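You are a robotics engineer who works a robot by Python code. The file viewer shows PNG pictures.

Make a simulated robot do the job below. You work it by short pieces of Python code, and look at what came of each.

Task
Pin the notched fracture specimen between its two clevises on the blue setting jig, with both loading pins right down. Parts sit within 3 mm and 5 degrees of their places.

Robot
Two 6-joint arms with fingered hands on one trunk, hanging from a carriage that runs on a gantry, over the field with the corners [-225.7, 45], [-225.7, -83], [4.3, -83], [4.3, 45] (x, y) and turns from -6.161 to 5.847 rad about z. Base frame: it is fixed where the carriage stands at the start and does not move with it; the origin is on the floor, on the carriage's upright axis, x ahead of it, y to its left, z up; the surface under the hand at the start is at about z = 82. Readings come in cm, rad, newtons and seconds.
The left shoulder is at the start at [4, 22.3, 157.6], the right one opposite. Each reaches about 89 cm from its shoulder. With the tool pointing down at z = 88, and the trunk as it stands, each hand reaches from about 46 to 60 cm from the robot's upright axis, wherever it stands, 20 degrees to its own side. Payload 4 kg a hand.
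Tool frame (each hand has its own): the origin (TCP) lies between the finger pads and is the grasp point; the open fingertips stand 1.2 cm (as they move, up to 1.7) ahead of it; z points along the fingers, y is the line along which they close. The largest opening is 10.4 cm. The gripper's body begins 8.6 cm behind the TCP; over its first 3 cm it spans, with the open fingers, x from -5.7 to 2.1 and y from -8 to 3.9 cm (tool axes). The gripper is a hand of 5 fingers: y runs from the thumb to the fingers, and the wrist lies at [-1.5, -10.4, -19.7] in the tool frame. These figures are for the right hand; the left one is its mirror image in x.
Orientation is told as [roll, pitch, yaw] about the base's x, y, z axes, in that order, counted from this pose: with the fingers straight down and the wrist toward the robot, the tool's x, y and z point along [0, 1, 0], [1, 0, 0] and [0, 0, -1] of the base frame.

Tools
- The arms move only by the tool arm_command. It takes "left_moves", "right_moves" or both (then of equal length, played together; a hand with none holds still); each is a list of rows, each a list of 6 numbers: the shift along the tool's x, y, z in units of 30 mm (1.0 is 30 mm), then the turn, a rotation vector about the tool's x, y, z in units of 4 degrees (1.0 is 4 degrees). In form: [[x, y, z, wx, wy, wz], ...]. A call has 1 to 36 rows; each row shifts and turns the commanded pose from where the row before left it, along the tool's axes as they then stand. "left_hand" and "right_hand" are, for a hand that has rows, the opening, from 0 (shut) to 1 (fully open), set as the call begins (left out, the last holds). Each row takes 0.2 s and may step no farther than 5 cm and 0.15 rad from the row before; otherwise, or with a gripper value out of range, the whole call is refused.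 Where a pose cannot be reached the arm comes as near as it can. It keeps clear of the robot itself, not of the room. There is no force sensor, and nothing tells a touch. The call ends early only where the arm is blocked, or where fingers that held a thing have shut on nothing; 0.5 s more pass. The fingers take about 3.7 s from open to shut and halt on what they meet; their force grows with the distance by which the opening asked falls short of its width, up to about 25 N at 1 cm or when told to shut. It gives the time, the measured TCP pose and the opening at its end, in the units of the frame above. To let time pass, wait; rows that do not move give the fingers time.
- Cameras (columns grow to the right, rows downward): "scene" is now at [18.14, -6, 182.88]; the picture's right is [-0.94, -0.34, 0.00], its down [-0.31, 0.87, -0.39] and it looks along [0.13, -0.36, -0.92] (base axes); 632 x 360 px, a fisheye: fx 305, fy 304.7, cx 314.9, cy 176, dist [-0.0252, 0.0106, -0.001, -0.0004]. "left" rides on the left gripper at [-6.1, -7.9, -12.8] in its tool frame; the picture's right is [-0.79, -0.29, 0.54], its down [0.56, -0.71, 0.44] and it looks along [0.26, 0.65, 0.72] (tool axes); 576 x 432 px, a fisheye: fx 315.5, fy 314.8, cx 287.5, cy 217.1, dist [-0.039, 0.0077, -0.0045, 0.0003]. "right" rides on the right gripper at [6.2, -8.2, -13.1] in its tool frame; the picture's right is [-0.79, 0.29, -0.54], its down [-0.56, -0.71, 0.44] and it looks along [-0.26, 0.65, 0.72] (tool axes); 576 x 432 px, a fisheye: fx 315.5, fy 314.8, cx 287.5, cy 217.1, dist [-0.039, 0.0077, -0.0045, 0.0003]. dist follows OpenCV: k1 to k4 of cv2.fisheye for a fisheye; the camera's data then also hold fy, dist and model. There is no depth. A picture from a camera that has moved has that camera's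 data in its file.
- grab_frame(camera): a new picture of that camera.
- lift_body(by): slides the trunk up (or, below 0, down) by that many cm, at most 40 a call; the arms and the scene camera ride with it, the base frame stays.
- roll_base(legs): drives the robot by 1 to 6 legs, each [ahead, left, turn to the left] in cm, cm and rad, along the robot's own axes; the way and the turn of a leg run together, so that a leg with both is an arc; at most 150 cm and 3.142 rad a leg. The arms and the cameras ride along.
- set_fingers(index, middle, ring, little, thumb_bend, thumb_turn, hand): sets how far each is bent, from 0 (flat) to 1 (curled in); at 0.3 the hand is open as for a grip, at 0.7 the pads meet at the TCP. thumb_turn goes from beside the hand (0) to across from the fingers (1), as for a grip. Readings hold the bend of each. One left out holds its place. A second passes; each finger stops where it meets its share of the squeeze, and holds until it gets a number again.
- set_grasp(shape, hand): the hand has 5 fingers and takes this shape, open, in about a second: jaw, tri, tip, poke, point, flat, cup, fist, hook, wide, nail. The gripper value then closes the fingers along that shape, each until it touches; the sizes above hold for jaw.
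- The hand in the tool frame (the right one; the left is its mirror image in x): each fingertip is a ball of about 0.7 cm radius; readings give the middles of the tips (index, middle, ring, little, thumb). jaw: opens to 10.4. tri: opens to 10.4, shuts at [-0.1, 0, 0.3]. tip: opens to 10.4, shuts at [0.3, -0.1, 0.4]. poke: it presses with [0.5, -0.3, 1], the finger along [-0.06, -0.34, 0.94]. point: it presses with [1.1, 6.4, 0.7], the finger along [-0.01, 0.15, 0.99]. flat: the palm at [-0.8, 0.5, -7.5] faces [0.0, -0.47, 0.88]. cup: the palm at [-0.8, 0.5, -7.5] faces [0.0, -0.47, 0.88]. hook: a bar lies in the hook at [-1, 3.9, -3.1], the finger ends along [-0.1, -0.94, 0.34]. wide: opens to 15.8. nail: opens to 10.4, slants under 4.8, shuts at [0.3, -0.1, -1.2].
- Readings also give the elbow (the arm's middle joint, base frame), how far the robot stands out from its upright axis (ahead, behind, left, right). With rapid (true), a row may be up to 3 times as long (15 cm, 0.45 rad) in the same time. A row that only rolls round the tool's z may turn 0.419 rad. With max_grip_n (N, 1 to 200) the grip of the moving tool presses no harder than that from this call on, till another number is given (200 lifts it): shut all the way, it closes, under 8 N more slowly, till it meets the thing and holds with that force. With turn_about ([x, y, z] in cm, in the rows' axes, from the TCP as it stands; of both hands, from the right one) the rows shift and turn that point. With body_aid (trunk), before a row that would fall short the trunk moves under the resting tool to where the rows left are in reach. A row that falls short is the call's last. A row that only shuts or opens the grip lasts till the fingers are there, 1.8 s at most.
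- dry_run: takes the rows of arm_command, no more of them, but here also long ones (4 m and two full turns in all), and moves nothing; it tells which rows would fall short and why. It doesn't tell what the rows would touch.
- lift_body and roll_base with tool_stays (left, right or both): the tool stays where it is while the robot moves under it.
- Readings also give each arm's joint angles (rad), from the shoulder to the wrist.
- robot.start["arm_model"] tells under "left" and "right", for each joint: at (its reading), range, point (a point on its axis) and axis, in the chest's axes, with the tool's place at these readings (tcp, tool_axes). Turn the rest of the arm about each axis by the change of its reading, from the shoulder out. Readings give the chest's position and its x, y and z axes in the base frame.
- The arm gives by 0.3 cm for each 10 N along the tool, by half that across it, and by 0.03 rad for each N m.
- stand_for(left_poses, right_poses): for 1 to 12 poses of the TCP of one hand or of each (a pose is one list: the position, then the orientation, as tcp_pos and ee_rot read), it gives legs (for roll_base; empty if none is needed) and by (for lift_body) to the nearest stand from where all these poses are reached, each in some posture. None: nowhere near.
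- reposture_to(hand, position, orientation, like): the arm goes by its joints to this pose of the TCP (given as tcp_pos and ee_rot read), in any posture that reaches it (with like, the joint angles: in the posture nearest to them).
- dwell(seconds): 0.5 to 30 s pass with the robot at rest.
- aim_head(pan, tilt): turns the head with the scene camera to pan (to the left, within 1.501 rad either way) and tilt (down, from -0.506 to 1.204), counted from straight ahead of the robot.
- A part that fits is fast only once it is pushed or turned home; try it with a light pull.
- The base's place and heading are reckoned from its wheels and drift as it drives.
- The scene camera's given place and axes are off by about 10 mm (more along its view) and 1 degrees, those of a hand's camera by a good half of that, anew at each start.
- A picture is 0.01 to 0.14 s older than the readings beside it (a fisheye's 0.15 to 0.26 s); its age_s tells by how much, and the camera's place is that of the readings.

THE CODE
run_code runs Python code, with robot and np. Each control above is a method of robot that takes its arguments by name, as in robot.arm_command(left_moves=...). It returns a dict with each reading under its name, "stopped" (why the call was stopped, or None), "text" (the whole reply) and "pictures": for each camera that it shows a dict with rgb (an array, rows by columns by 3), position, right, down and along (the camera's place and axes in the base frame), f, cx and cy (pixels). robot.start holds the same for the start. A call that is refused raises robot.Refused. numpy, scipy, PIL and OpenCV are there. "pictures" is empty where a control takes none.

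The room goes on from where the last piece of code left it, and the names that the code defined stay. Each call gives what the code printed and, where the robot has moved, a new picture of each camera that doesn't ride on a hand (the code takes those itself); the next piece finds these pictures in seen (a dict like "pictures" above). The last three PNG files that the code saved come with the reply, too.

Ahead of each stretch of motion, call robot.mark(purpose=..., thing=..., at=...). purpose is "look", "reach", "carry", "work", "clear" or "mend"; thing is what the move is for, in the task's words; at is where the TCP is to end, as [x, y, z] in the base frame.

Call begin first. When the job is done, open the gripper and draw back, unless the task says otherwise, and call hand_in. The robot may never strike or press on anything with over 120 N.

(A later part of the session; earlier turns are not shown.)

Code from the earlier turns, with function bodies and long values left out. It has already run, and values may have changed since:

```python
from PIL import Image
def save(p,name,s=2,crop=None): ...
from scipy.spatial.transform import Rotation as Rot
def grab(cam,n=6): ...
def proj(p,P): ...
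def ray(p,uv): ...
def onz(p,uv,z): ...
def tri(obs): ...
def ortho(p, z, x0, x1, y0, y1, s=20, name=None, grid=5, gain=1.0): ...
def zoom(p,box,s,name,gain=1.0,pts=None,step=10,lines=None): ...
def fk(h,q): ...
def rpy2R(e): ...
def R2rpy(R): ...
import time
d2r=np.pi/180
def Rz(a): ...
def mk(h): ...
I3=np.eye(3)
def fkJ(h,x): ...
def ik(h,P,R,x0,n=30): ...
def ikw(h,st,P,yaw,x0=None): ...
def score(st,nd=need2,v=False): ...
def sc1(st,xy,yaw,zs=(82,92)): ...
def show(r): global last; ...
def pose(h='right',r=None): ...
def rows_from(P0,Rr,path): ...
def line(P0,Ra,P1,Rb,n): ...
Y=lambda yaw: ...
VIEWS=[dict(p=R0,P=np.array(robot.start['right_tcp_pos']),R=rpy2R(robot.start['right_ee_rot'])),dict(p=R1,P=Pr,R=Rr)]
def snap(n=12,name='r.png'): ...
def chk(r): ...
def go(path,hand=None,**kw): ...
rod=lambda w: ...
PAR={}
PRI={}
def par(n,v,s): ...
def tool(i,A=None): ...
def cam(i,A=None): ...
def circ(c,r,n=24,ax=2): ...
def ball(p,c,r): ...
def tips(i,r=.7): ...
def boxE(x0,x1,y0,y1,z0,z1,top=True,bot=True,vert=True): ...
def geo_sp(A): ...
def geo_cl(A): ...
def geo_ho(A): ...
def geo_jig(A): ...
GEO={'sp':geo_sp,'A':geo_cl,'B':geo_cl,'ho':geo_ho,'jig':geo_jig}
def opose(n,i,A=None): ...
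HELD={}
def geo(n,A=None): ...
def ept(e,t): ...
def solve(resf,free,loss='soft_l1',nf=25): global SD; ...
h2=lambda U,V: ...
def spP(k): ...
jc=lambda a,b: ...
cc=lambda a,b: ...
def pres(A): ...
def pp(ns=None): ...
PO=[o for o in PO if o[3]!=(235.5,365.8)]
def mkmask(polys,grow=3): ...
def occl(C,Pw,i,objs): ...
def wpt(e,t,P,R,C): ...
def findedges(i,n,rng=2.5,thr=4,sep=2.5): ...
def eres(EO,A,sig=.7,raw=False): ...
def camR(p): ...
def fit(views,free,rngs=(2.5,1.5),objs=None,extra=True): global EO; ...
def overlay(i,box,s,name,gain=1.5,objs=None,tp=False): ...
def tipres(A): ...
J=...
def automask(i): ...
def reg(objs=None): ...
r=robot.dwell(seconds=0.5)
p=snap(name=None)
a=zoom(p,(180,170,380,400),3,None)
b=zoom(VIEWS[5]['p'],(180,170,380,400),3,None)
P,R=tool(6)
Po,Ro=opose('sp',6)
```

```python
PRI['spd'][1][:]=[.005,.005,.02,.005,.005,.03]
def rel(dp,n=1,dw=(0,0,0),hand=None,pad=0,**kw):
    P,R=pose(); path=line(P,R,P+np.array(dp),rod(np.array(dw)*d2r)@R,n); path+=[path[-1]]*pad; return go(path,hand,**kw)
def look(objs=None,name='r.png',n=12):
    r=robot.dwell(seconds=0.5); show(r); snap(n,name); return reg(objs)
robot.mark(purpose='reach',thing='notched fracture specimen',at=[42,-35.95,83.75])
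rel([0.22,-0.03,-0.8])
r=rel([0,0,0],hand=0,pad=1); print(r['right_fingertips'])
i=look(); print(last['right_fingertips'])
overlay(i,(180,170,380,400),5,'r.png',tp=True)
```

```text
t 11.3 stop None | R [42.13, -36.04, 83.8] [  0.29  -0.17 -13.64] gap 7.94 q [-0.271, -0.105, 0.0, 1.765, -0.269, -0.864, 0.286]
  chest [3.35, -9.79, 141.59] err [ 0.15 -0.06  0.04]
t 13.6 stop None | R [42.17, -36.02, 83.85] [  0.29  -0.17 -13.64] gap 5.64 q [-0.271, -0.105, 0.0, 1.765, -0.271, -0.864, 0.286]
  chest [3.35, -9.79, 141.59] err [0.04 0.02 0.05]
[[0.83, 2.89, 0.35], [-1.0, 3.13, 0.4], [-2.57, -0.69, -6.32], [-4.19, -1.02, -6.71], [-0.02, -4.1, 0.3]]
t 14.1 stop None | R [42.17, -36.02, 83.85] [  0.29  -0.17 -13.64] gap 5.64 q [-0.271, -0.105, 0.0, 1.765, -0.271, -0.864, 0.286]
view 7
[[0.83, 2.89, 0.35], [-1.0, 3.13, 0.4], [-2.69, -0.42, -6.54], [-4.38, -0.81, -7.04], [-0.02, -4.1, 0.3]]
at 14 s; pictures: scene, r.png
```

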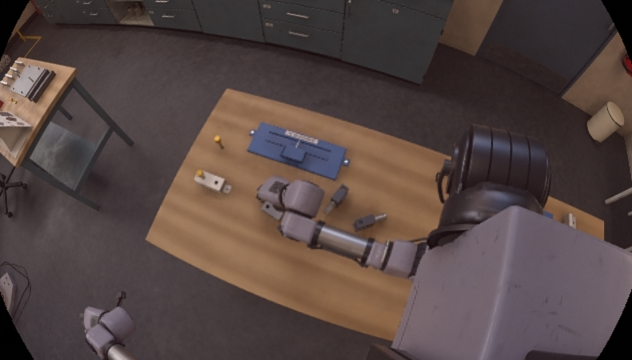

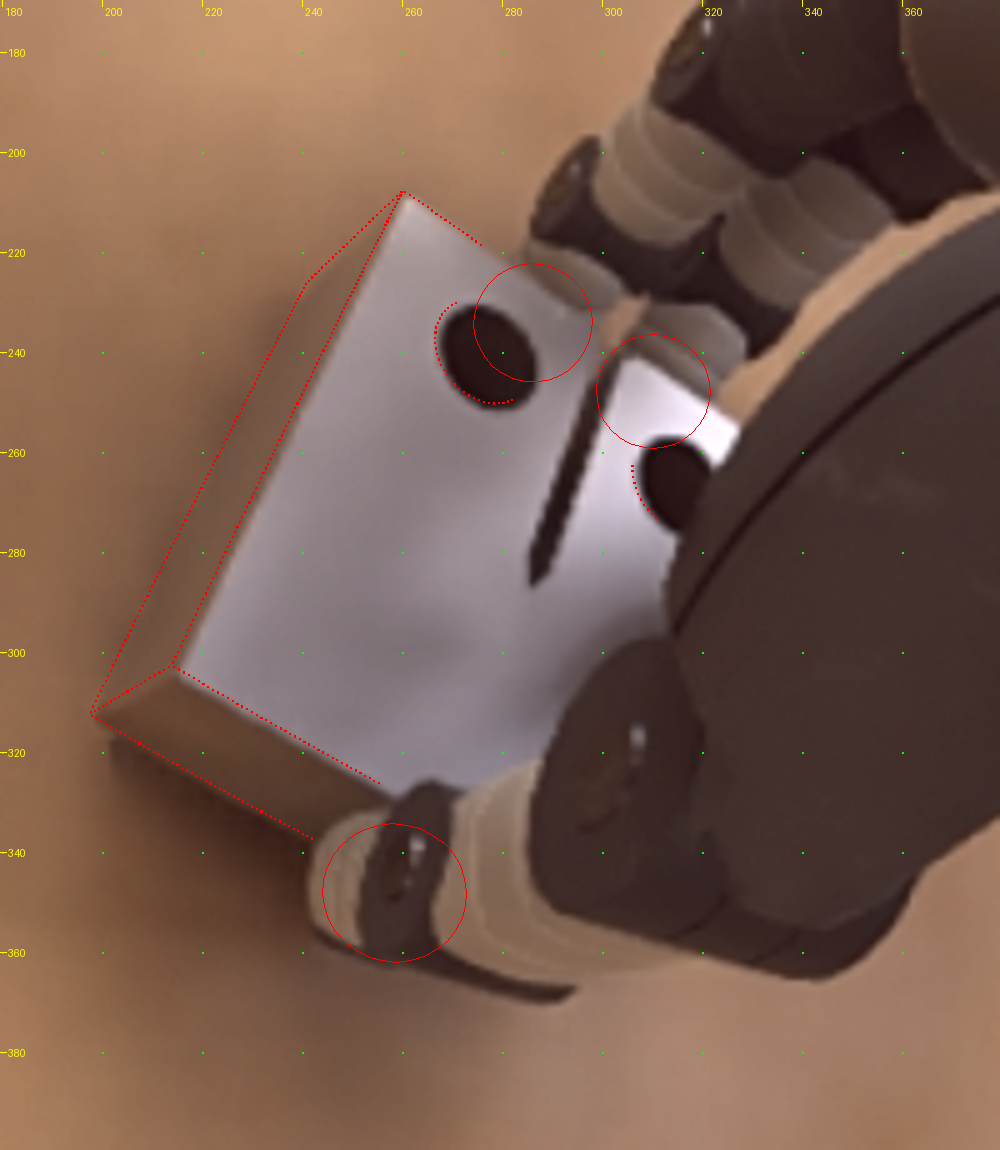

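```python
def hold(n,src,i):
    P,R=tool(i); Po,Ro=opose(src,i); HELD[n]=R.T@Ro; par(n,[*(R.T@(Po-P)),0,0,0],[.5]*3+[.1]*3)
def rep(n,i):
    Po,Ro=opose(n,i); print(n,'pos',Po,'rpy',Rot.from_matrix(Ro).as_euler('xyz')/d2r,'| tool',tool(i)[0],R2rpy(tool(i)[1])/d2r); return Po,Ro
hold('sp@0','sp',7); VIEWS[7]['obj']=['sp@0','ho','jig']
fit([7],['sp@0','v7'],(4,3,2,1.5),extra=False); pp(); rep('sp@0',7)
robot.mark(purpose='carry',thing='notched fracture specimen',at=[43.5,-55.5,86.1])
rel([0,0,2.7],3)
hold('sp@1','sp@0',7); OBJ=['A','B','ho','jig']
i=look(OBJ+['sp@1']); fit([i],['sp@1','v%d'%i],(4,3,2,1.5),extra=False); pp(); rep('sp@1',i)
overlay(i,(180,170,380,400),4,'r.png')
```

```text
edges 267 mad 0.111
sp@0 [-0.017 -0.249  2.246 -0.001  0.003 -0.002] +- [0.016 0.022 0.032 0.004 0.006 0.002]
v7 [ 0.018  0.047 -0.021  0.     0.     0.   ] +- [0.049 0.028 0.025 0.001 0.001 0.001]
sp@0 pos [ 41.92 -35.94  81.52] rpy [  0.2   -0.05 -13.24] | tool [ 42.15 -35.99  83.77] [  0.21  -0.21 -13.53]
t 15.3 stop None | R [41.99, -36.04, 86.34] [  0.29  -0.17 -13.64] gap 5.4 q [-0.278, -0.117, 0.0, 1.855, -0.262, -0.942, 0.253]
  chest [3.31, -9.78, 141.59] err [-0.18 -0.02 -0.21]
t 15.8 stop None | R [42.01, -36.05, 86.34] [  0.29  -0.17 -13.69] gap 5.4 q [-0.278, -0.117, 0.0, 1.855, -0.262, -0.942, 0.253]
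view 8
edges 276 mad 0.117
sp@1 [ 0.005 -0.292  2.286  0.007 -0.     0.008] +- [0.014 0.022 0.032 0.004 0.005 0.002]
v8 [ 0.061 -0.009  0.073  0.001 -0.002 -0.   ] +- [0.048 0.028 0.028 0.001 0.001 0.001]
sp@1 pos [ 41.76 -35.81  84.02] rpy [  0.11   0.29 -13.74] | tool [ 42.03 -35.89  86.31] [  0.14  -0.24 -13.6 ]
at 16 s; pictures: scene, r.png
```

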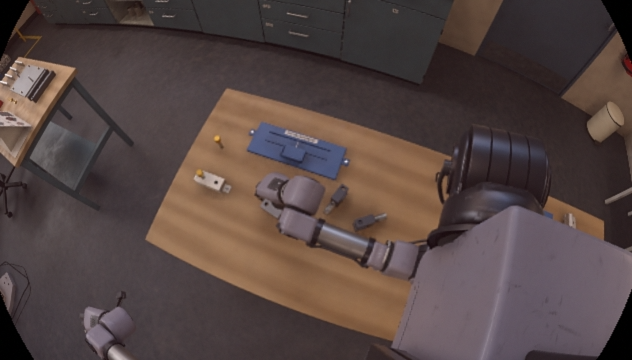

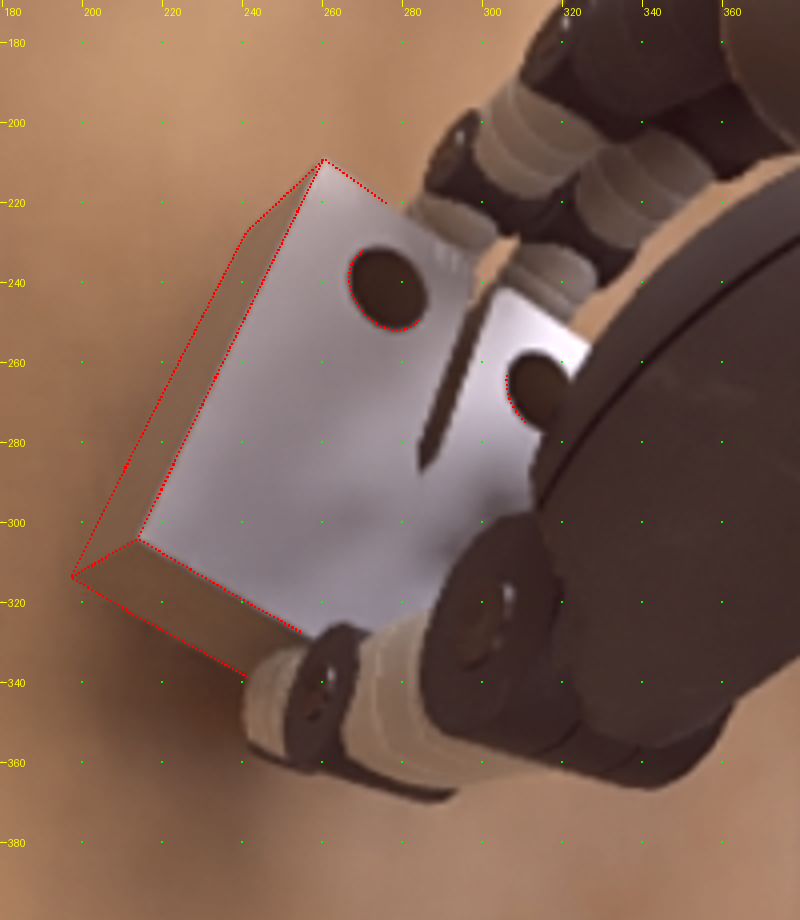

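```python
def bez(pts,R1,n,ease=.6,rot=(0,1)):
    P0,Ra=pose(); C=np.array([P0]+[np.array(p,float) for p in pts]); from scipy.special import comb
    u=np.linspace(0,1,400); m=len(C)-1; B=sum(comb(m,k)*(u**k*(1-u)**(m-k))[:,None]*C[k] for k in range(m+1))
    L=np.r_[0,np.cumsum(np.linalg.norm(np.diff(B,axis=0),axis=1))]; t=np.arange(1,n+1)/n; s=(1-ease)*t+ease*(3*t**2-2*t**3)
    w=Rot.from_matrix(R1@Ra.T).as_rotvec(); out=[]
    for a,tt in zip(s,t):
        b=np.clip((tt-rot[0])/(rot[1]-rot[0]),0,1); b=.6*b+.4*(3*b*b-2*b**3)
        out.append((np.array([np.interp(a*L[-1],L,B[:,k]) for k in range(3)]),rod(w*b)@Ra))
    return out
def dry(path):
    t=robot.dry_run(right_moves=rows_from(*pose(),path))['text']; print(t.split('\n')[0]); return t.startswith('every row')
path=bez([[42,-38,90.5],[43.5,-53,91],[43.5,-55.55,89.3]],Y(-90.3),14)
if dry(path):
    go(path); i=look(OBJ+['sp@1'])
```

```text
every row is in reach
t 19.1 stop None | R [43.58, -55.37, 89.57] [ -0.34  -0.17 -89.95] gap 5.06 q [0.033, 0.206, 0.0, 1.548, -0.442, -1.581, 1.557]
  chest [3.31, -9.76, 141.59] err [0.08 0.18 0.27]
t 19.6 stop None | R [43.57, -55.41, 89.52] [ -0.34  -0.17 -89.9 ] gap 5.06 q [0.033, 0.206, 0.0, 1.546, -0.442, -1.58, 1.557]
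view 9
at 20 s; pictures: scene, r.png
```

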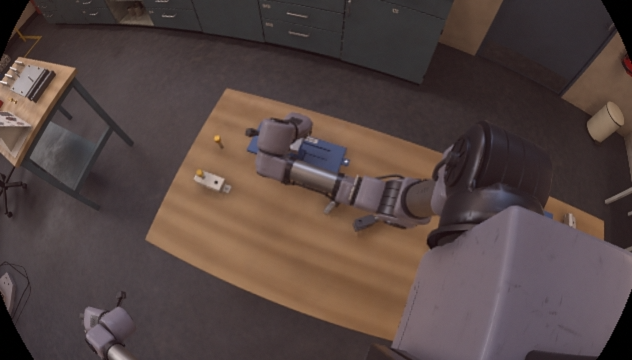

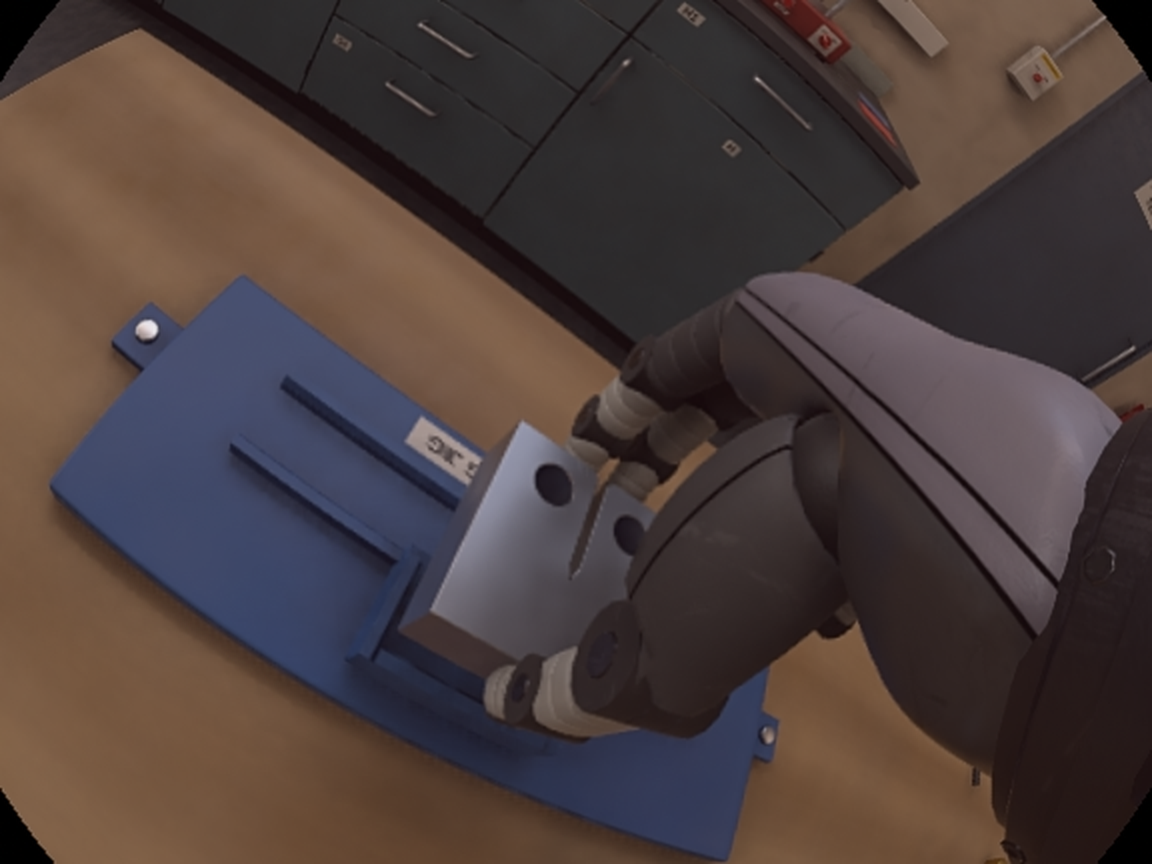

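```python
print(last['right_fingertips'],last['right_bend'])
hold('sp@2','sp@1',9); VIEWS[9]['obj']=OBJ+['sp@2']
PO+=[(9,'jig',jc(1,1),h2(52,484)),(9,'jig',jc(1,-1),h2(244,275))]
PRI['v9'][1][:]=[.1]*3+[.003]*3
solve(lambda A:np.r_[pres(A),tipres(A)],['v9'])
fit([9],['sp@2','v9'],(4,3,2,1.5),extra=False); pp(); rep('sp@2',9)
overlay(9,(160,170,380,400),5,'r.png',tp=True)
zoom(cam(9),(100,175,300,390),6,'a.png',2.2)
```

```text
[[0.83, 2.89, 0.35], [-0.92, 2.99, 0.37], [-2.71, -0.47, -6.61], [-4.25, -0.64, -7.02], [-0.02, -4.1, 0.3]] [0.52, 0.52, 1.0, 1.0, 0.49, 0.99]
edges 238 mad 0.125
sp@2 [-0.018 -0.315  2.261  0.003 -0.004 -0.005] +- [0.011 0.021 0.031 0.004 0.004 0.002]
v9 [ 0.24  -0.236  0.006  0.001  0.001 -0.002] +- [0.031 0.023 0.017 0.002 0.002 0.002]
sp@2 pos [ 43.93 -55.23  87.08] rpy [ -0.62   0.69 -89.85] | tool [ 43.97 -55.54  89.34] [ -0.37  -0.04 -89.99]
at 20 s; pictures: r.png, a.png
```

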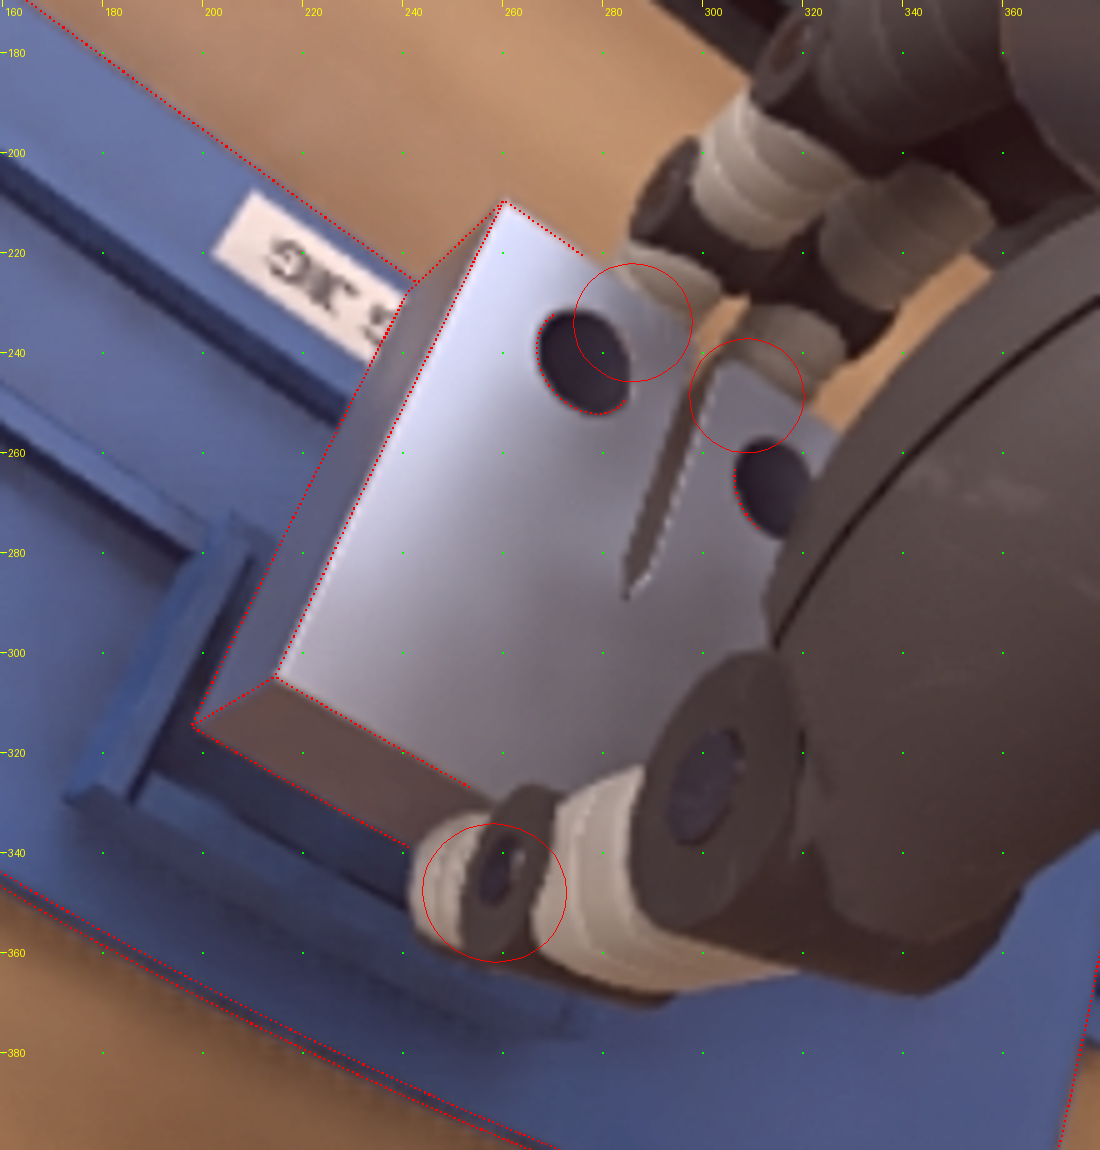

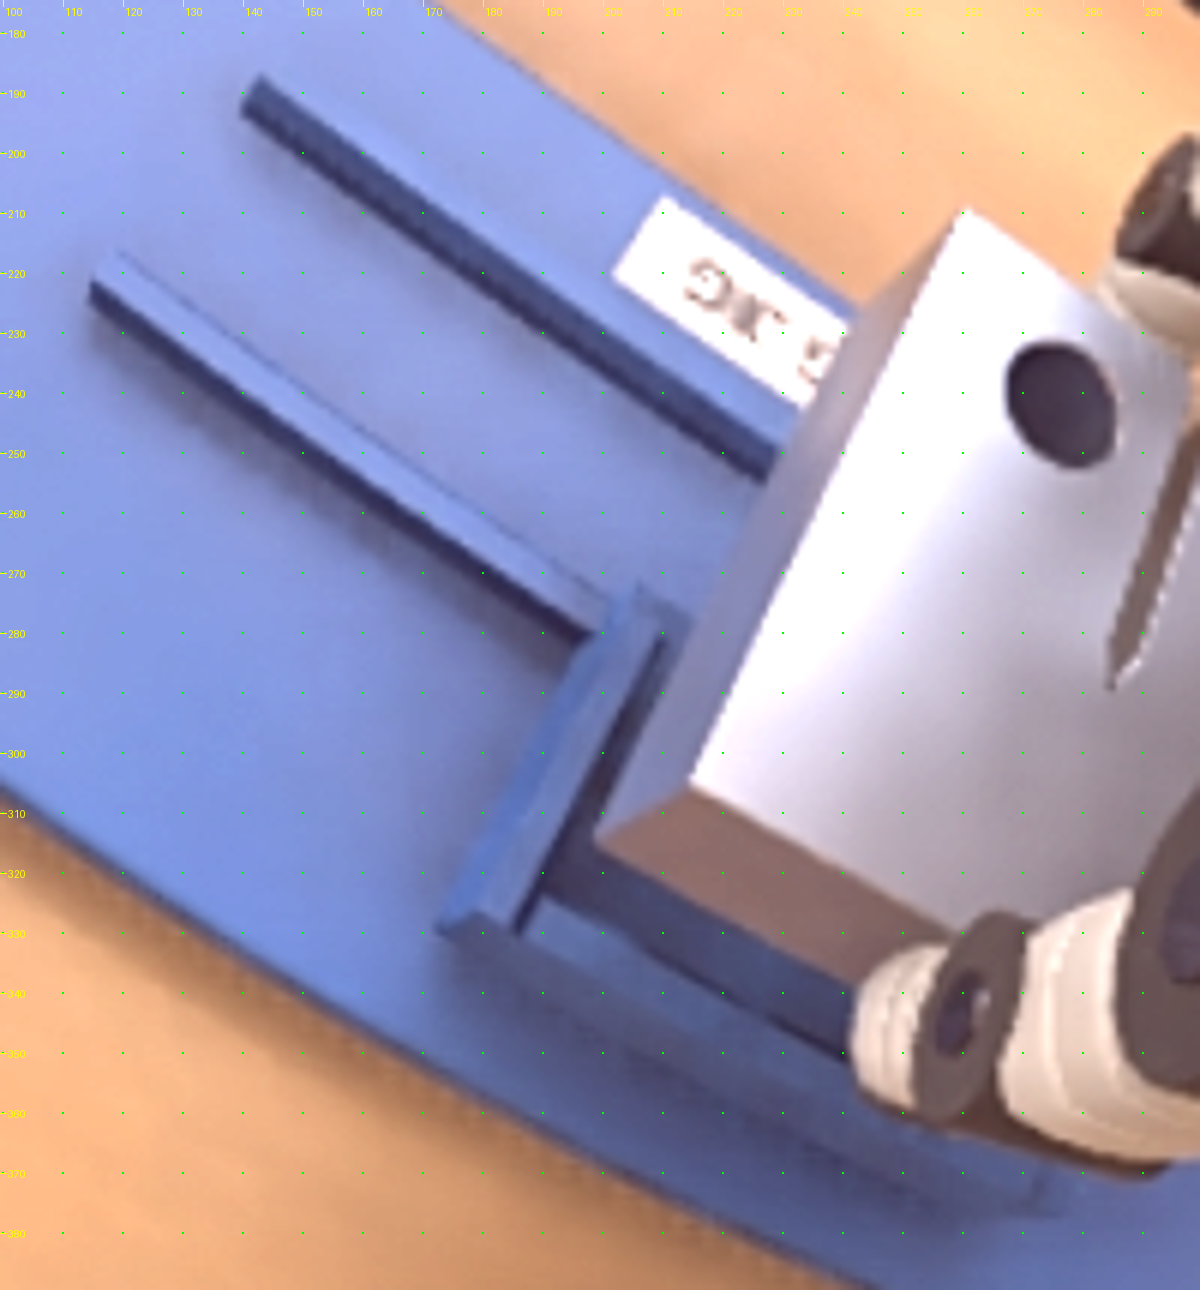

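```python
ALL=lambda:[n for n in PAR]
fit(range(10),ALL(),(2,1.5)); pp(['cam','zt','jig','jd','cld','v4','v6','v7','v8','v9'])
C=[cam(i) for i in range(10)]
def jl(P): 
    Po,Ro=opose('jig',0); return Ro.T@(P-Po)
zp=PAR['zt'][0]+PAR['jd'][2]
for k,o in J.items(): X_,e=tri([(C[i],uv) for i,uv in o]); print(k,jl(X_),e)
for k,uv,dz in [('rail n bot',(114.3,224.5),0),('rail n top o',(115,221),.55),('rail n top i',(119,216.3),.55),('rail f bot',(139.5,193),0),('rail f top',(143,186.7),.55),('nest bot',(172.3,329.5),0),('wall o top',(179.5,326.5),2),('wall i top',(185,330),2),('wall i top f',(209.5,280),2),('back i top',(190,323.3),2),('back i top',(240,351),2),('lab',(201.5,220),0),('lab',(210,207),0),('floor c',(205.5,271.3),1.2)]:
    print(k,jl(onz(C[9],uv,zp+dz)))
print(jl(onz(C[1],(232.3,332.3),zp)))
```

```text
edges 2969 mad 0.106
cam [ 0.02  -0.266 -0.23  -0.005 -0.008 -0.001] +- [0.062 0.106 0.101 0.002 0.001 0.005]
zt [81.596] +- [0.107]
jig [ 43.382 -55.961  -0.01 ] +- [0.081 0.075 0.005]
jd [29.896 11.437  1.059] +- [0.063 0.024 0.01 ]
cld [5.432 2.458 5.116 1.245 0.62  0.8   3.3  ] +- [0.031 0.019 0.113 0.024 0.011 0.2   0.4  ]
v4 [ 0.027 -0.043 -0.065 -0.002  0.    -0.   ] +- [0.043 0.036 0.037 0.001 0.001 0.001]
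v6 [-0.072  0.073  0.072  0.001 -0.001 -0.001] +- [0.042 0.035 0.036 0.001 0.001 0.001]
v7 [ 0.001  0.04  -0.021 -0.     0.     0.   ] +- [0.052 0.039 0.037 0.001 0.001 0.001]
v8 [ 0.042 -0.014  0.066  0.001 -0.001 -0.   ] +- [0.051 0.039 0.038 0.001 0.001 0.001]
v9 [ 0.044 -0.114 -0.005 -0.     0.001 -0.   ] +- [0.09  0.063 0.046 0.003 0.002 0.002]
nest -x back outer bottom [-3.64  4.45  1.26] [array([0.1, 0.1]), array([-0.2,  0.5]), array([ 0.4, -0.7]), array([-0.3, -0.2])]
nest -x back outer top [-3.73  4.57  3.19] [array([-0. , -0.3]), array([0.2, 0.2]), array([-0.2,  0.2])]
stop near [-0.33  0.2   2.46] [array([ 0. , -0.3]), array([0.1, 0.2]), array([-0.1,  0.1])]
stop far [-0.12 -2.5   1.98] [array([-0.,  0.]), array([ 0.1, -0.1]), array([-0. ,  0.1])]
rail n bot [10.51  0.59  1.06]
rail n top o [10.52  0.59  1.61]
rail n top i [10.5   0.13  1.61]
rail f bot [10.53 -2.63  1.06]
rail f top [10.53 -2.9   1.61]
nest bot [3.51 4.41 1.06]
wall o top [3.52 4.48 3.06]
wall i top [3.14 4.49 3.06]
wall i top f [3.2  0.8  3.06]
back i top [3.05 3.96 3.06]
back i top [-0.53  3.95  3.06]
lab [ 5.54 -3.91  1.06]
lab [ 5.54 -5.36  1.06]
floor c [3.56 0.05 2.26]
[-5.57 -3.82  1.06]
at 20 s; pictures: none, as the robot has not moved
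```

```python
par('nest',[3.58,4.42,0.05,1.2,2.0,3.17,3.62,3.96,4.5,0.8],[.2]*10)
par('rail',[-1.27,1.35,1.5,1.86,1.9,.55,10.52],[.2]*7)
par('lab',[5.55,-3.88,-5.36],[.2]*3)
def geo_jig(A):
    L,W,T=A['jd']; b=(-L/2,L/2,-W/2,W/2,0,T); E=boxE(*b,vert=False); B=[b]
    ho,yb,yf,zf,zw,hi,hto,ybi,ybo,ywf=A['nest']; zf+=T; zw+=T
    ln=lambda a,b:E.append(('l',a,b))
    ln((-ho,yb,T),(ho,yb,T)); ln((-3,ybo,zw),(3,ybo,zw)); ln((-3,ybi,zw),(3,ybi,zw)); ln((-ho,yf,zf),(ho,yf,zf))
    B+=[(-ho,ho,yf,yb,T,zf),(-3,3,ybi,min(yb,ybo),zf,zw)]
    yc,ib,it,ob,ot,h,xe=A['rail']; h+=T
    for s in (1,-1):
        ln((s*ho,yb,T),(s*ho,ywf,T)); ln((s*hto,ybo,zw),(s*hto,ywf,zw)); ln((s*hi,ybi,zw),(s*hi,ywf,zw))
        B.append((*sorted((s*hi,s*min(ho,hto))),ywf,yb,zf,zw))
        for y,z in ((yc+ob,T),(yc+ot,h),(yc+it,h)): ln((s*ho,y,z),(s*xe,y,z))
        B.append((*sorted((s*ho,s*xe)),yc+it,yc+min(ob,ot),T,h))
    for y,z in ((yc-ib,T),(yc-it,h)): ln((-xe,y,z),(xe,y,z))
    B.append((-.13,.13,yc-1.3,yc+1.3,T,T+.95))
    a,y0,y1=A['lab']; E+=boxE(-a,a,y1,y0,T,T,bot=False,vert=False)
    return E,B
GEO['jig']=geo_jig
t=time.time(); fit(range(10),ALL(),(2,1.5)); pp(['cam','zt','jig','jd','nest','rail','lab','v9','sp@2']); print(time.time()-t)
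overlay(9,(100,175,300,390),6,'a.png',2.2); overlay(1,(180,225,280,370),8,'b.png',1.7); overlay(4,(340,295,440,432),7,'c.png',1.7)
Po,Ro=rep('sp@2',9); print(jl(Po))
```

```text
edges 4378 mad 0.109
cam [-0.019 -0.222 -0.254 -0.003 -0.006 -0.002] +- [0.06  0.104 0.101 0.001 0.001 0.005]
zt [81.586] +- [0.107]
jig [ 43.284 -55.921  -0.01 ] +- [0.075 0.074 0.005]
jd [29.949 11.432  1.082] +- [0.053 0.024 0.009]
nest [3.602 4.386 0.073 1.31  2.045 3.269 3.639 3.98  4.45  0.8  ] +- [0.019 0.015 0.025 0.036 0.019 0.021 0.021 0.018 0.02  0.2  ]
rail [-1.257  1.351  1.512  1.852  1.899  0.726 10.515] +- [0.014 0.015 0.007 0.015 0.013 0.016 0.2  ]
lab [ 5.549 -3.906 -5.349] +- [0.024 0.015 0.021]
v9 [ 0.03  -0.093  0.026 -0.001  0.006 -0.001] +- [0.089 0.061 0.042 0.002 0.002 0.002]
sp@2 [ 0.036 -0.33   2.194  0.005 -0.004 -0.003] +- [0.051 0.084 0.106 0.004 0.004 0.005]
15.152634859085083
sp@2 pos [ 43.77 -55.08  87.16] rpy [ -0.92   0.68 -89.92] | tool [ 43.76 -55.4   89.36] [ -0.63  -0.15 -89.96]
[0.48 0.85 5.58]
at 20 s; pictures: a.png, b.png, c.png
```

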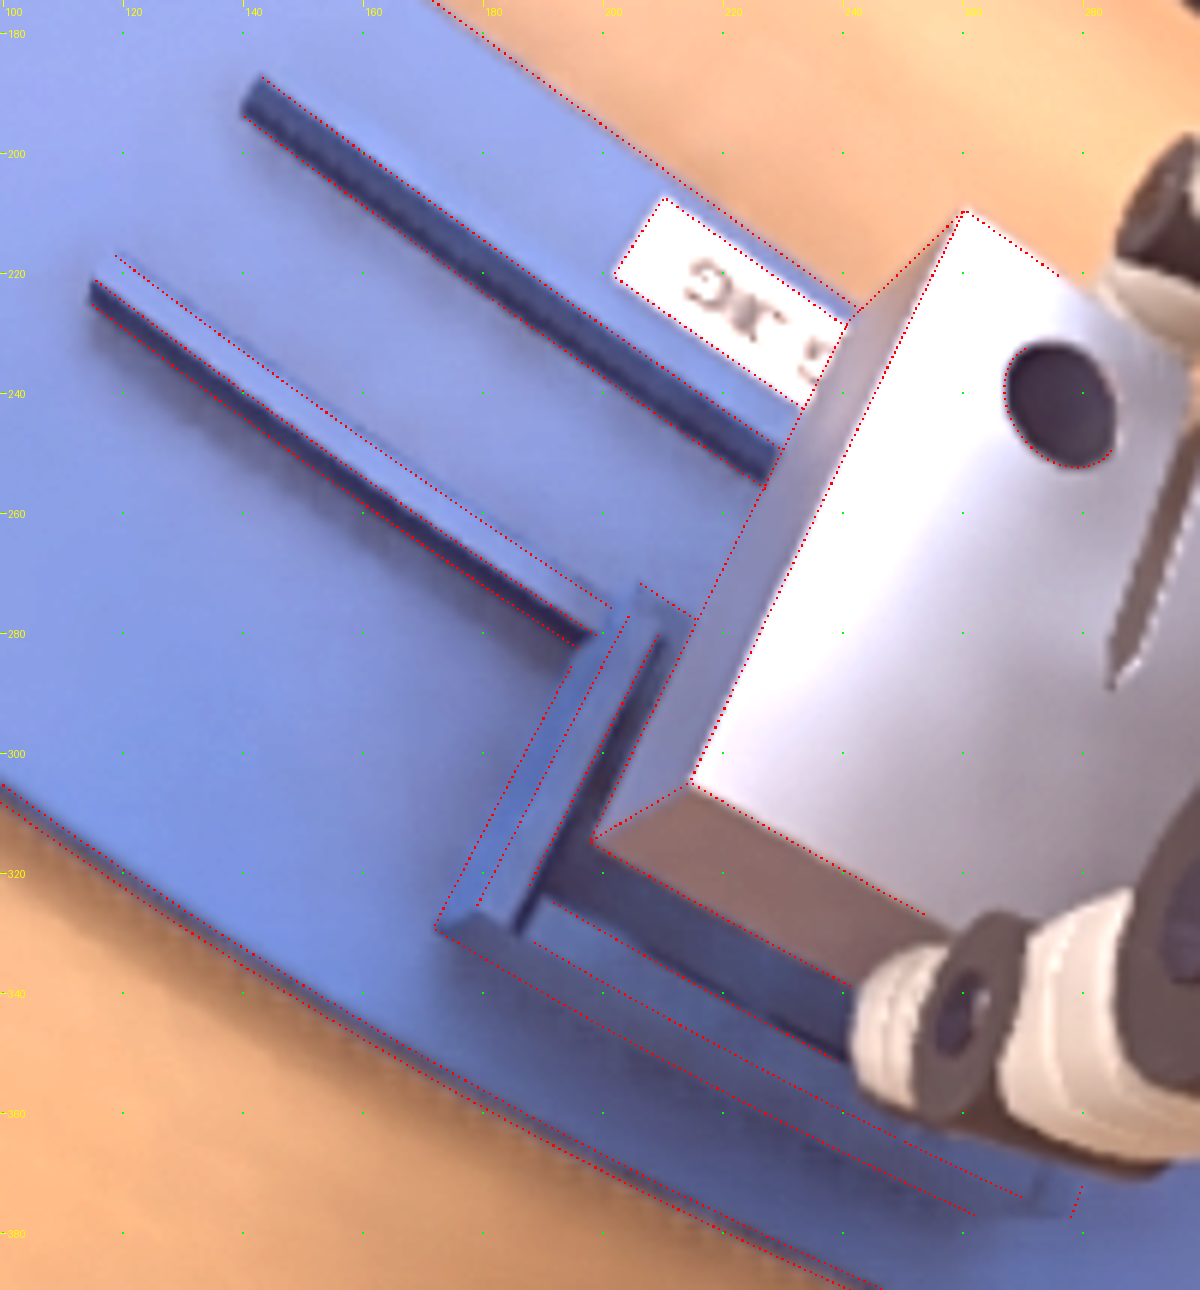

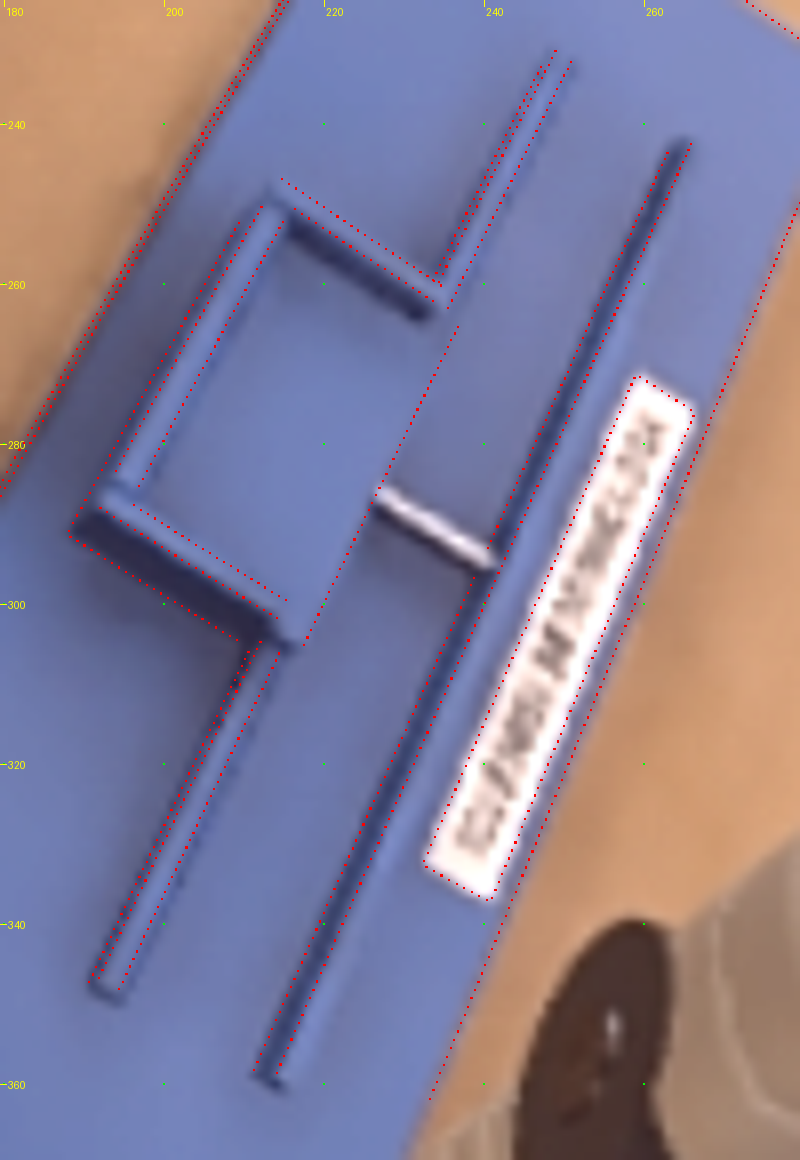

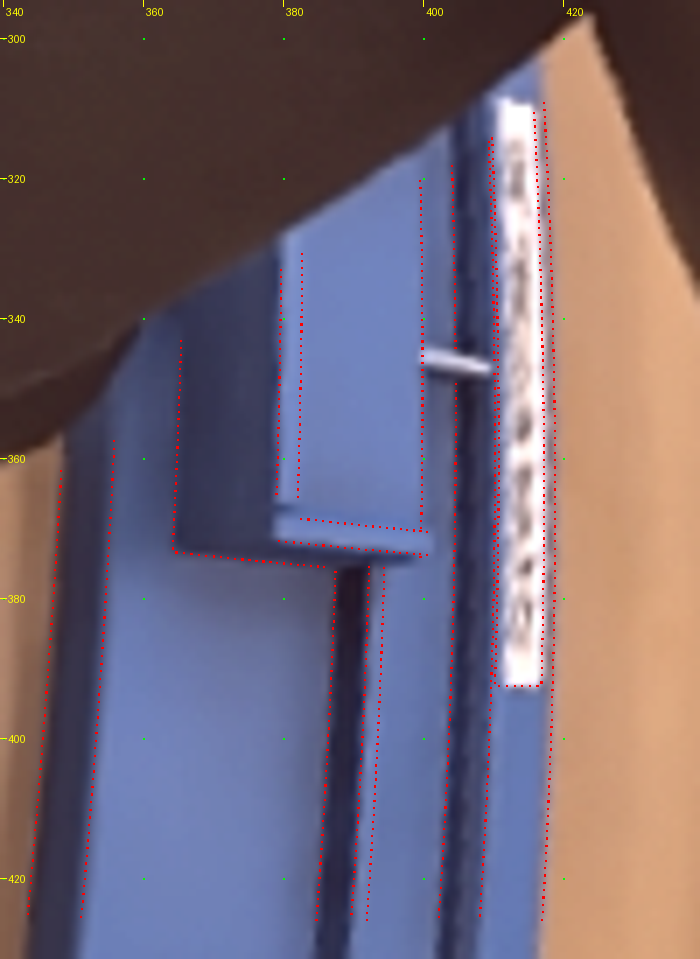

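```python
def jw(p):
    Po,Ro=opose('jig',0); return Po+Ro@np.array(p,float)
JY=lambda: PAR['jig'][2]
def tool_for(n,i,Pt,Rt=None):
    P,R=tool(i); Po,Ro=opose(n,i); D=I3 if Rt is None else Rt@Ro.T
    return Pt+D@(P-Po),D@R
def gofit(i,path,hand=None,**kw):
    rows=rows_from(*tool(i),path)
    if hand is not None: kw['right_hand']=float(hand)
    r=robot.arm_command(right_moves=rows,**kw); show(r); chk(r); return r
def track(i,new,old,rngs=(4,3,2,1.5)):
    HELD[new]=HELD[old]; par(new,PAR[old],[.5]*3+[.1]*3); VIEWS[i]['obj']=OBJ+[new]; PRI['v%d'%i][1][:]=[.12]*3+[.004]*3
    fit([i],[new,'v%d'%i],rngs,extra=False); pp(); Po,Ro=rep(new,i); print('in jig',jl(Po),Rot.from_matrix(Rz(-JY())@Ro).as_euler('xyz')/d2r)
Pt,Rt=tool_for('sp@2',9,jw([0,0.58,3.5]),Rz(JY()-np.pi/2)); print(Pt,R2rpy(Rt)/d2r)
gofit(9,line(*tool(9),Pt,Rt,4)); i=look(name=None); track(i,'sp@3','sp@2')
overlay(i,(160,195,340,390),6,'a.png',2.0)
```

```text
[ 43.24 -55.64  87.28] [  0.29  -0.83 -90.62]
t 20.8 stop None | R [43.07, -55.62, 87.38] [  0.86  -0.8  -90.41] gap 5.08 q [0.01, 0.199, 0.0, 1.499, -0.463, -1.506, 1.611]
t 21.3 stop None | R [43.03, -55.6, 87.36] [  0.74  -0.8  -90.41] gap 5.08 q [0.01, 0.199, 0.0, 1.499, -0.463, -1.508, 1.611]
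view 10
edges 569 mad 0.093
sp@3 [ 0.087 -0.347  2.191  0.003 -0.004  0.01 ] +- [0.01  0.02  0.031 0.004 0.004 0.002]
v10 [ 0.058  0.095 -0.065 -0.     0.005 -0.003] +- [0.006 0.007 0.012 0.001 0.001 0.001]
sp@3 pos [ 43.33 -55.25  85.09] rpy [  0.25  -0.16 -91.2 ] | tool [ 43.22 -55.56  87.28] [  0.5   -0.84 -90.48]
in jig [0.04 0.67 3.5 ] [  0.25  -0.16 -90.63]
at 21 s; pictures: scene, a.png
```

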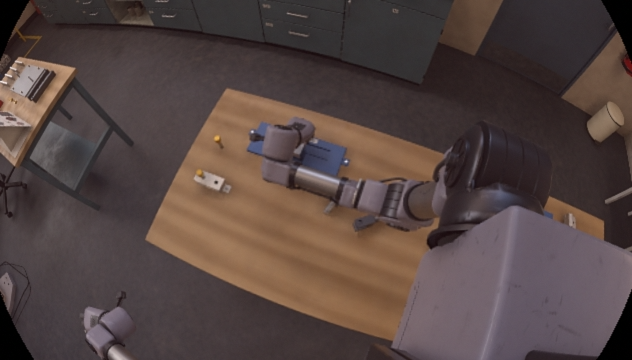

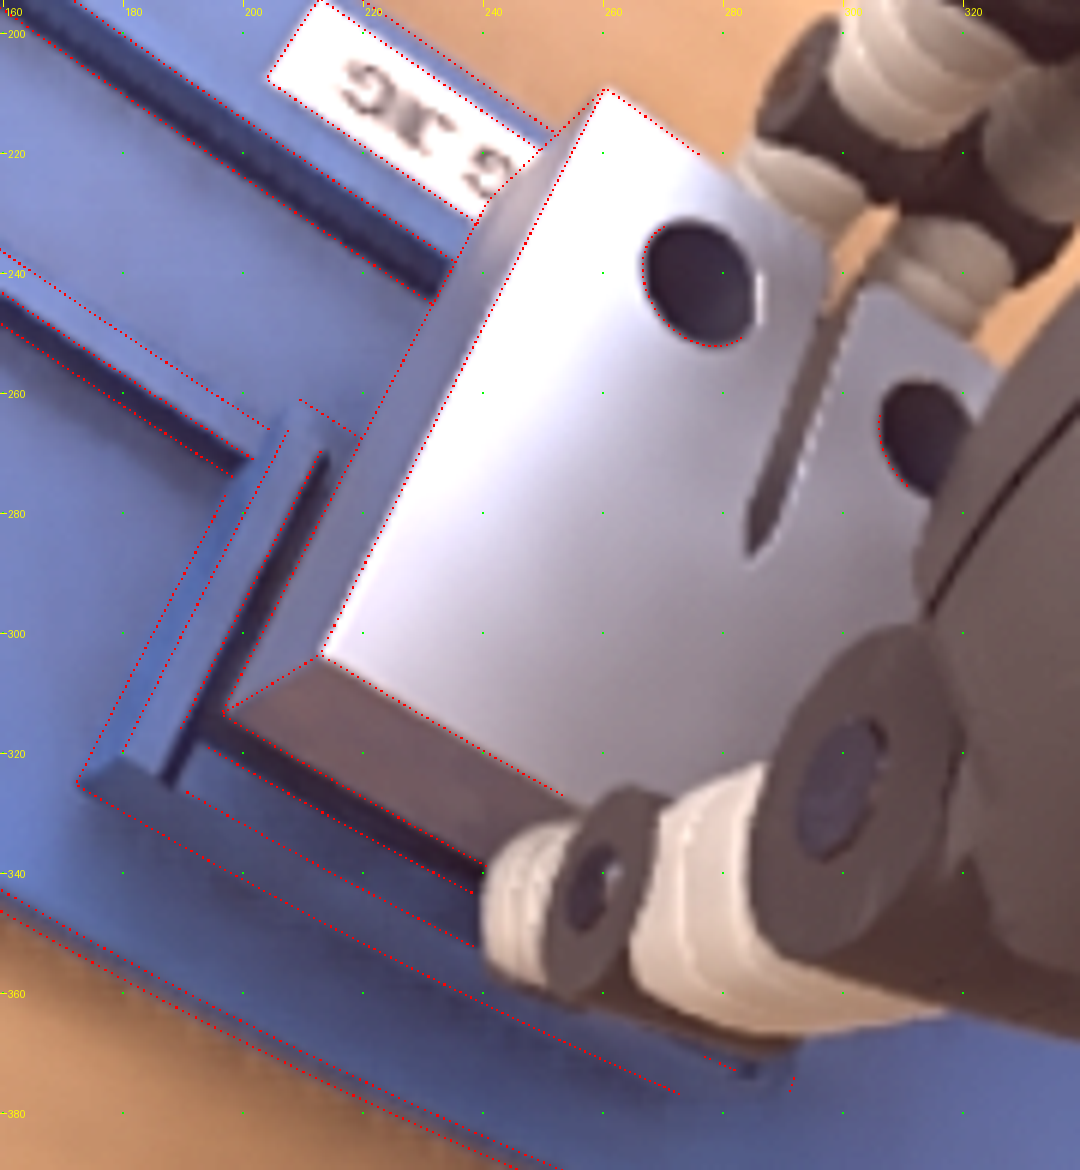

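```python
Pt,Rt=tool_for('sp@3',10,jw([0,0.62,2.15]),Rz(JY()-np.pi/2))
gofit(10,line(*tool(10),Pt,Rt,5)); i=look(name=None); track(i,'sp@4','sp@3')
overlay(i,(160,195,340,390),5,'a.png',2.0)
```

```text
t 22.6 stop None | R [43.23, -55.7, 86.37] [  0.86  -0.69 -89.95] gap 5.18 q [0.01, 0.195, 0.0, 1.463, -0.466, -1.47, 1.62]
t 23.1 stop None | R [43.23, -55.7, 86.36] [  0.86  -0.57 -89.95] gap 5.18 q [0.01, 0.195, 0.0, 1.463, -0.463, -1.471, 1.62]
view 11
edges 582 mad 0.104
sp@4 [ 0.022 -0.37   2.14   0.002 -0.01  -0.002] +- [0.01  0.022 0.032 0.004 0.004 0.002]
v11 [ 0.17   0.033 -0.06   0.001  0.005 -0.001] +- [0.005 0.006 0.011 0.001 0.001 0.001]
sp@4 pos [ 43.31 -55.31  84.03] rpy [ -0.12   0.03 -90.  ] | tool [ 43.27 -55.66  86.17] [  0.47  -0.62 -90.  ]
in jig [0.02 0.61 2.44] [ -0.12   0.03 -89.42]
at 23 s; pictures: scene, a.png
```

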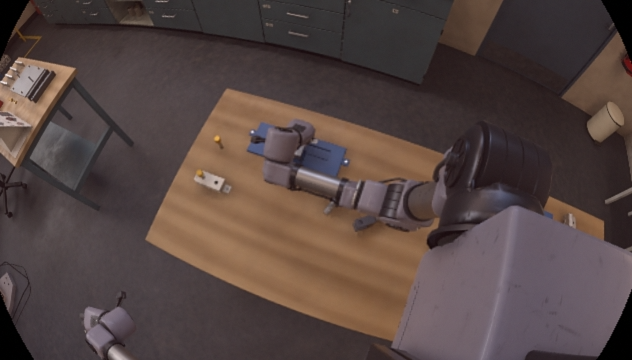

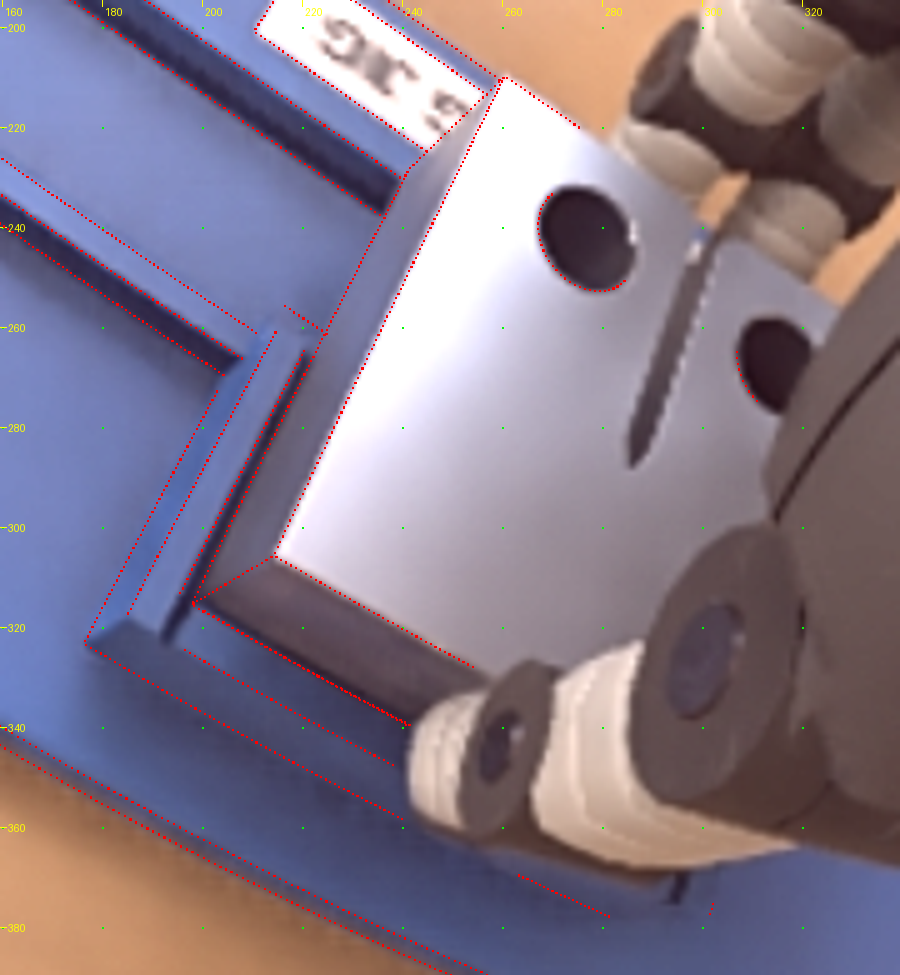

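```python
robot.mark(purpose='clear',thing='notched fracture specimen',at=[43.2,-55.7,90])
rel([0,0,0],hand=0.74)
Po,Ro=opose('sp@4',11); par('sp#1',[*Po,0,0,-np.pi/2],[.5,.5,.5,.03,.03,.1]); OBJ=['A','B','ho','jig','sp#1']
i=look(name=None); PRI['v%d'%i][1][:]=[.12]*3+[.004]*3
fit([i],['sp#1','v%d'%i],(4,3,2,1.5),extra=False); rep('sp#1',i); print(jl(PAR['sp#1'][:3]),last['right_fingertips'])
overlay(i,(160,195,340,390),4,'a.png',2.0,tp=True)
Pa,Ra=opose('A',0); gA=Pa+Ra@[-2.95,0,4.65]; yA=PAR['A'][2]/d2r+90; print(gA,yA)
```

```text
t 25.2 stop None | R [43.2, -55.74, 86.01] [  0.34  -0.74 -89.9 ] gap 7.64 q [0.016, 0.192, 0.0, 1.449, -0.468, -1.468, 1.618]
  chest [3.34, -9.77, 141.59] err [-0.03 -0.04 -0.35]
t 25.7 stop None | R [43.2, -55.73, 86.03] [  0.34  -0.63 -89.9 ] gap 7.68 q [0.016, 0.194, 0.0, 1.449, -0.466, -1.47, 1.618]
view 12
edges 618 mad 0.107
sp#1 pos [ 43.3  -55.32  84.03] rpy [ -0.18  -0.02 -89.91] | tool [ 43.28 -55.59  85.91] [  0.02  -0.64 -89.99]
[0.01 0.6  2.44] [[0.99, 4.5, 0.46], [-0.95, 4.57, 0.38], [-2.63, -0.71, -5.49], [-4.23, -0.86, -6.21], [-0.02, -4.68, 0.23]]
[ 25.93 -43.57  86.24] -18.35388918562758
at 26 s; pictures: scene, a.png
```

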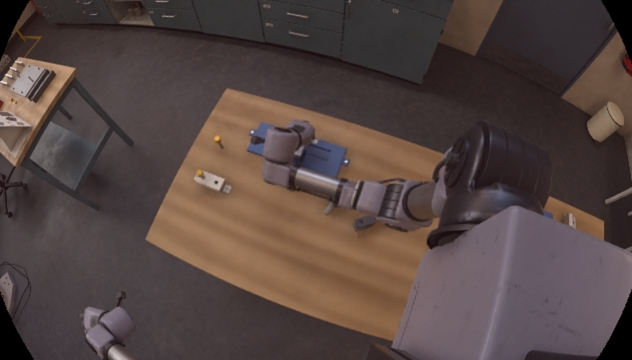

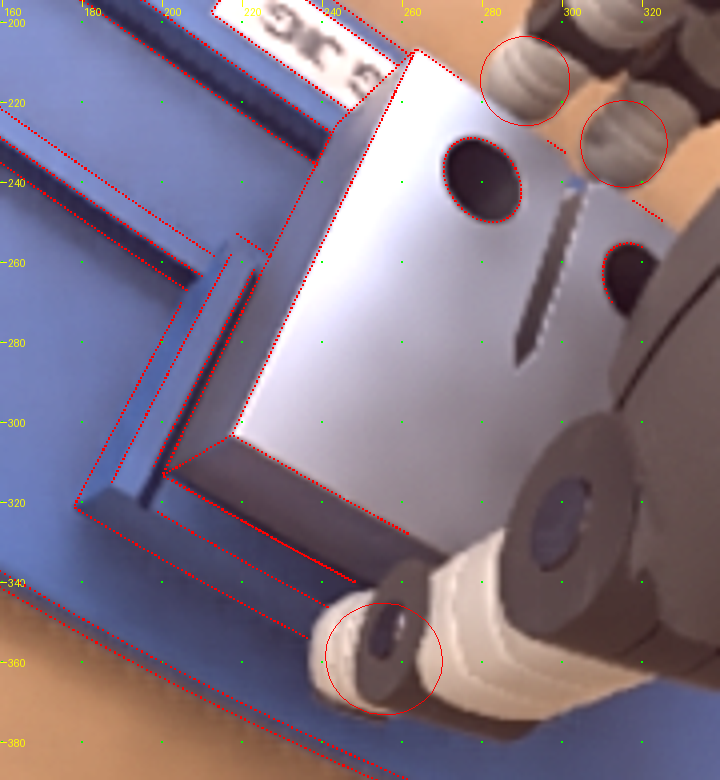

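```python
robot.mark(purpose='reach',thing='first clevis',at=gA.tolist())
path=bez([[43.2,-55.7,92.5],[42,-55,92.5],[27,-44,93],[25.9,-43.57,90.5]],Y(yA),14,rot=(.12,1))
if dry(path):
    go(path); i=look(); PRI['v%d'%i][1][:]=[.12]*3+[.004]*3
```

```text
every row is in reach
t 29.0 stop None | R [25.78, -43.56, 90.34] [ -0.29  -0.17 -18.79] gap 7.54 q [-0.819, 0.201, 0.0, 2.213, -0.23, -0.824, 0.621]
  chest [3.34, -9.8, 141.59] err [-0.12  0.01 -0.16]
t 29.5 stop None | R [25.77, -43.55, 90.34] [ -0.17  -0.29 -18.33] gap 7.54 q [-0.82, 0.206, 0.0, 2.215, -0.225, -0.82, 0.618]
view 13
at 30 s; pictures: scene, r.png
```

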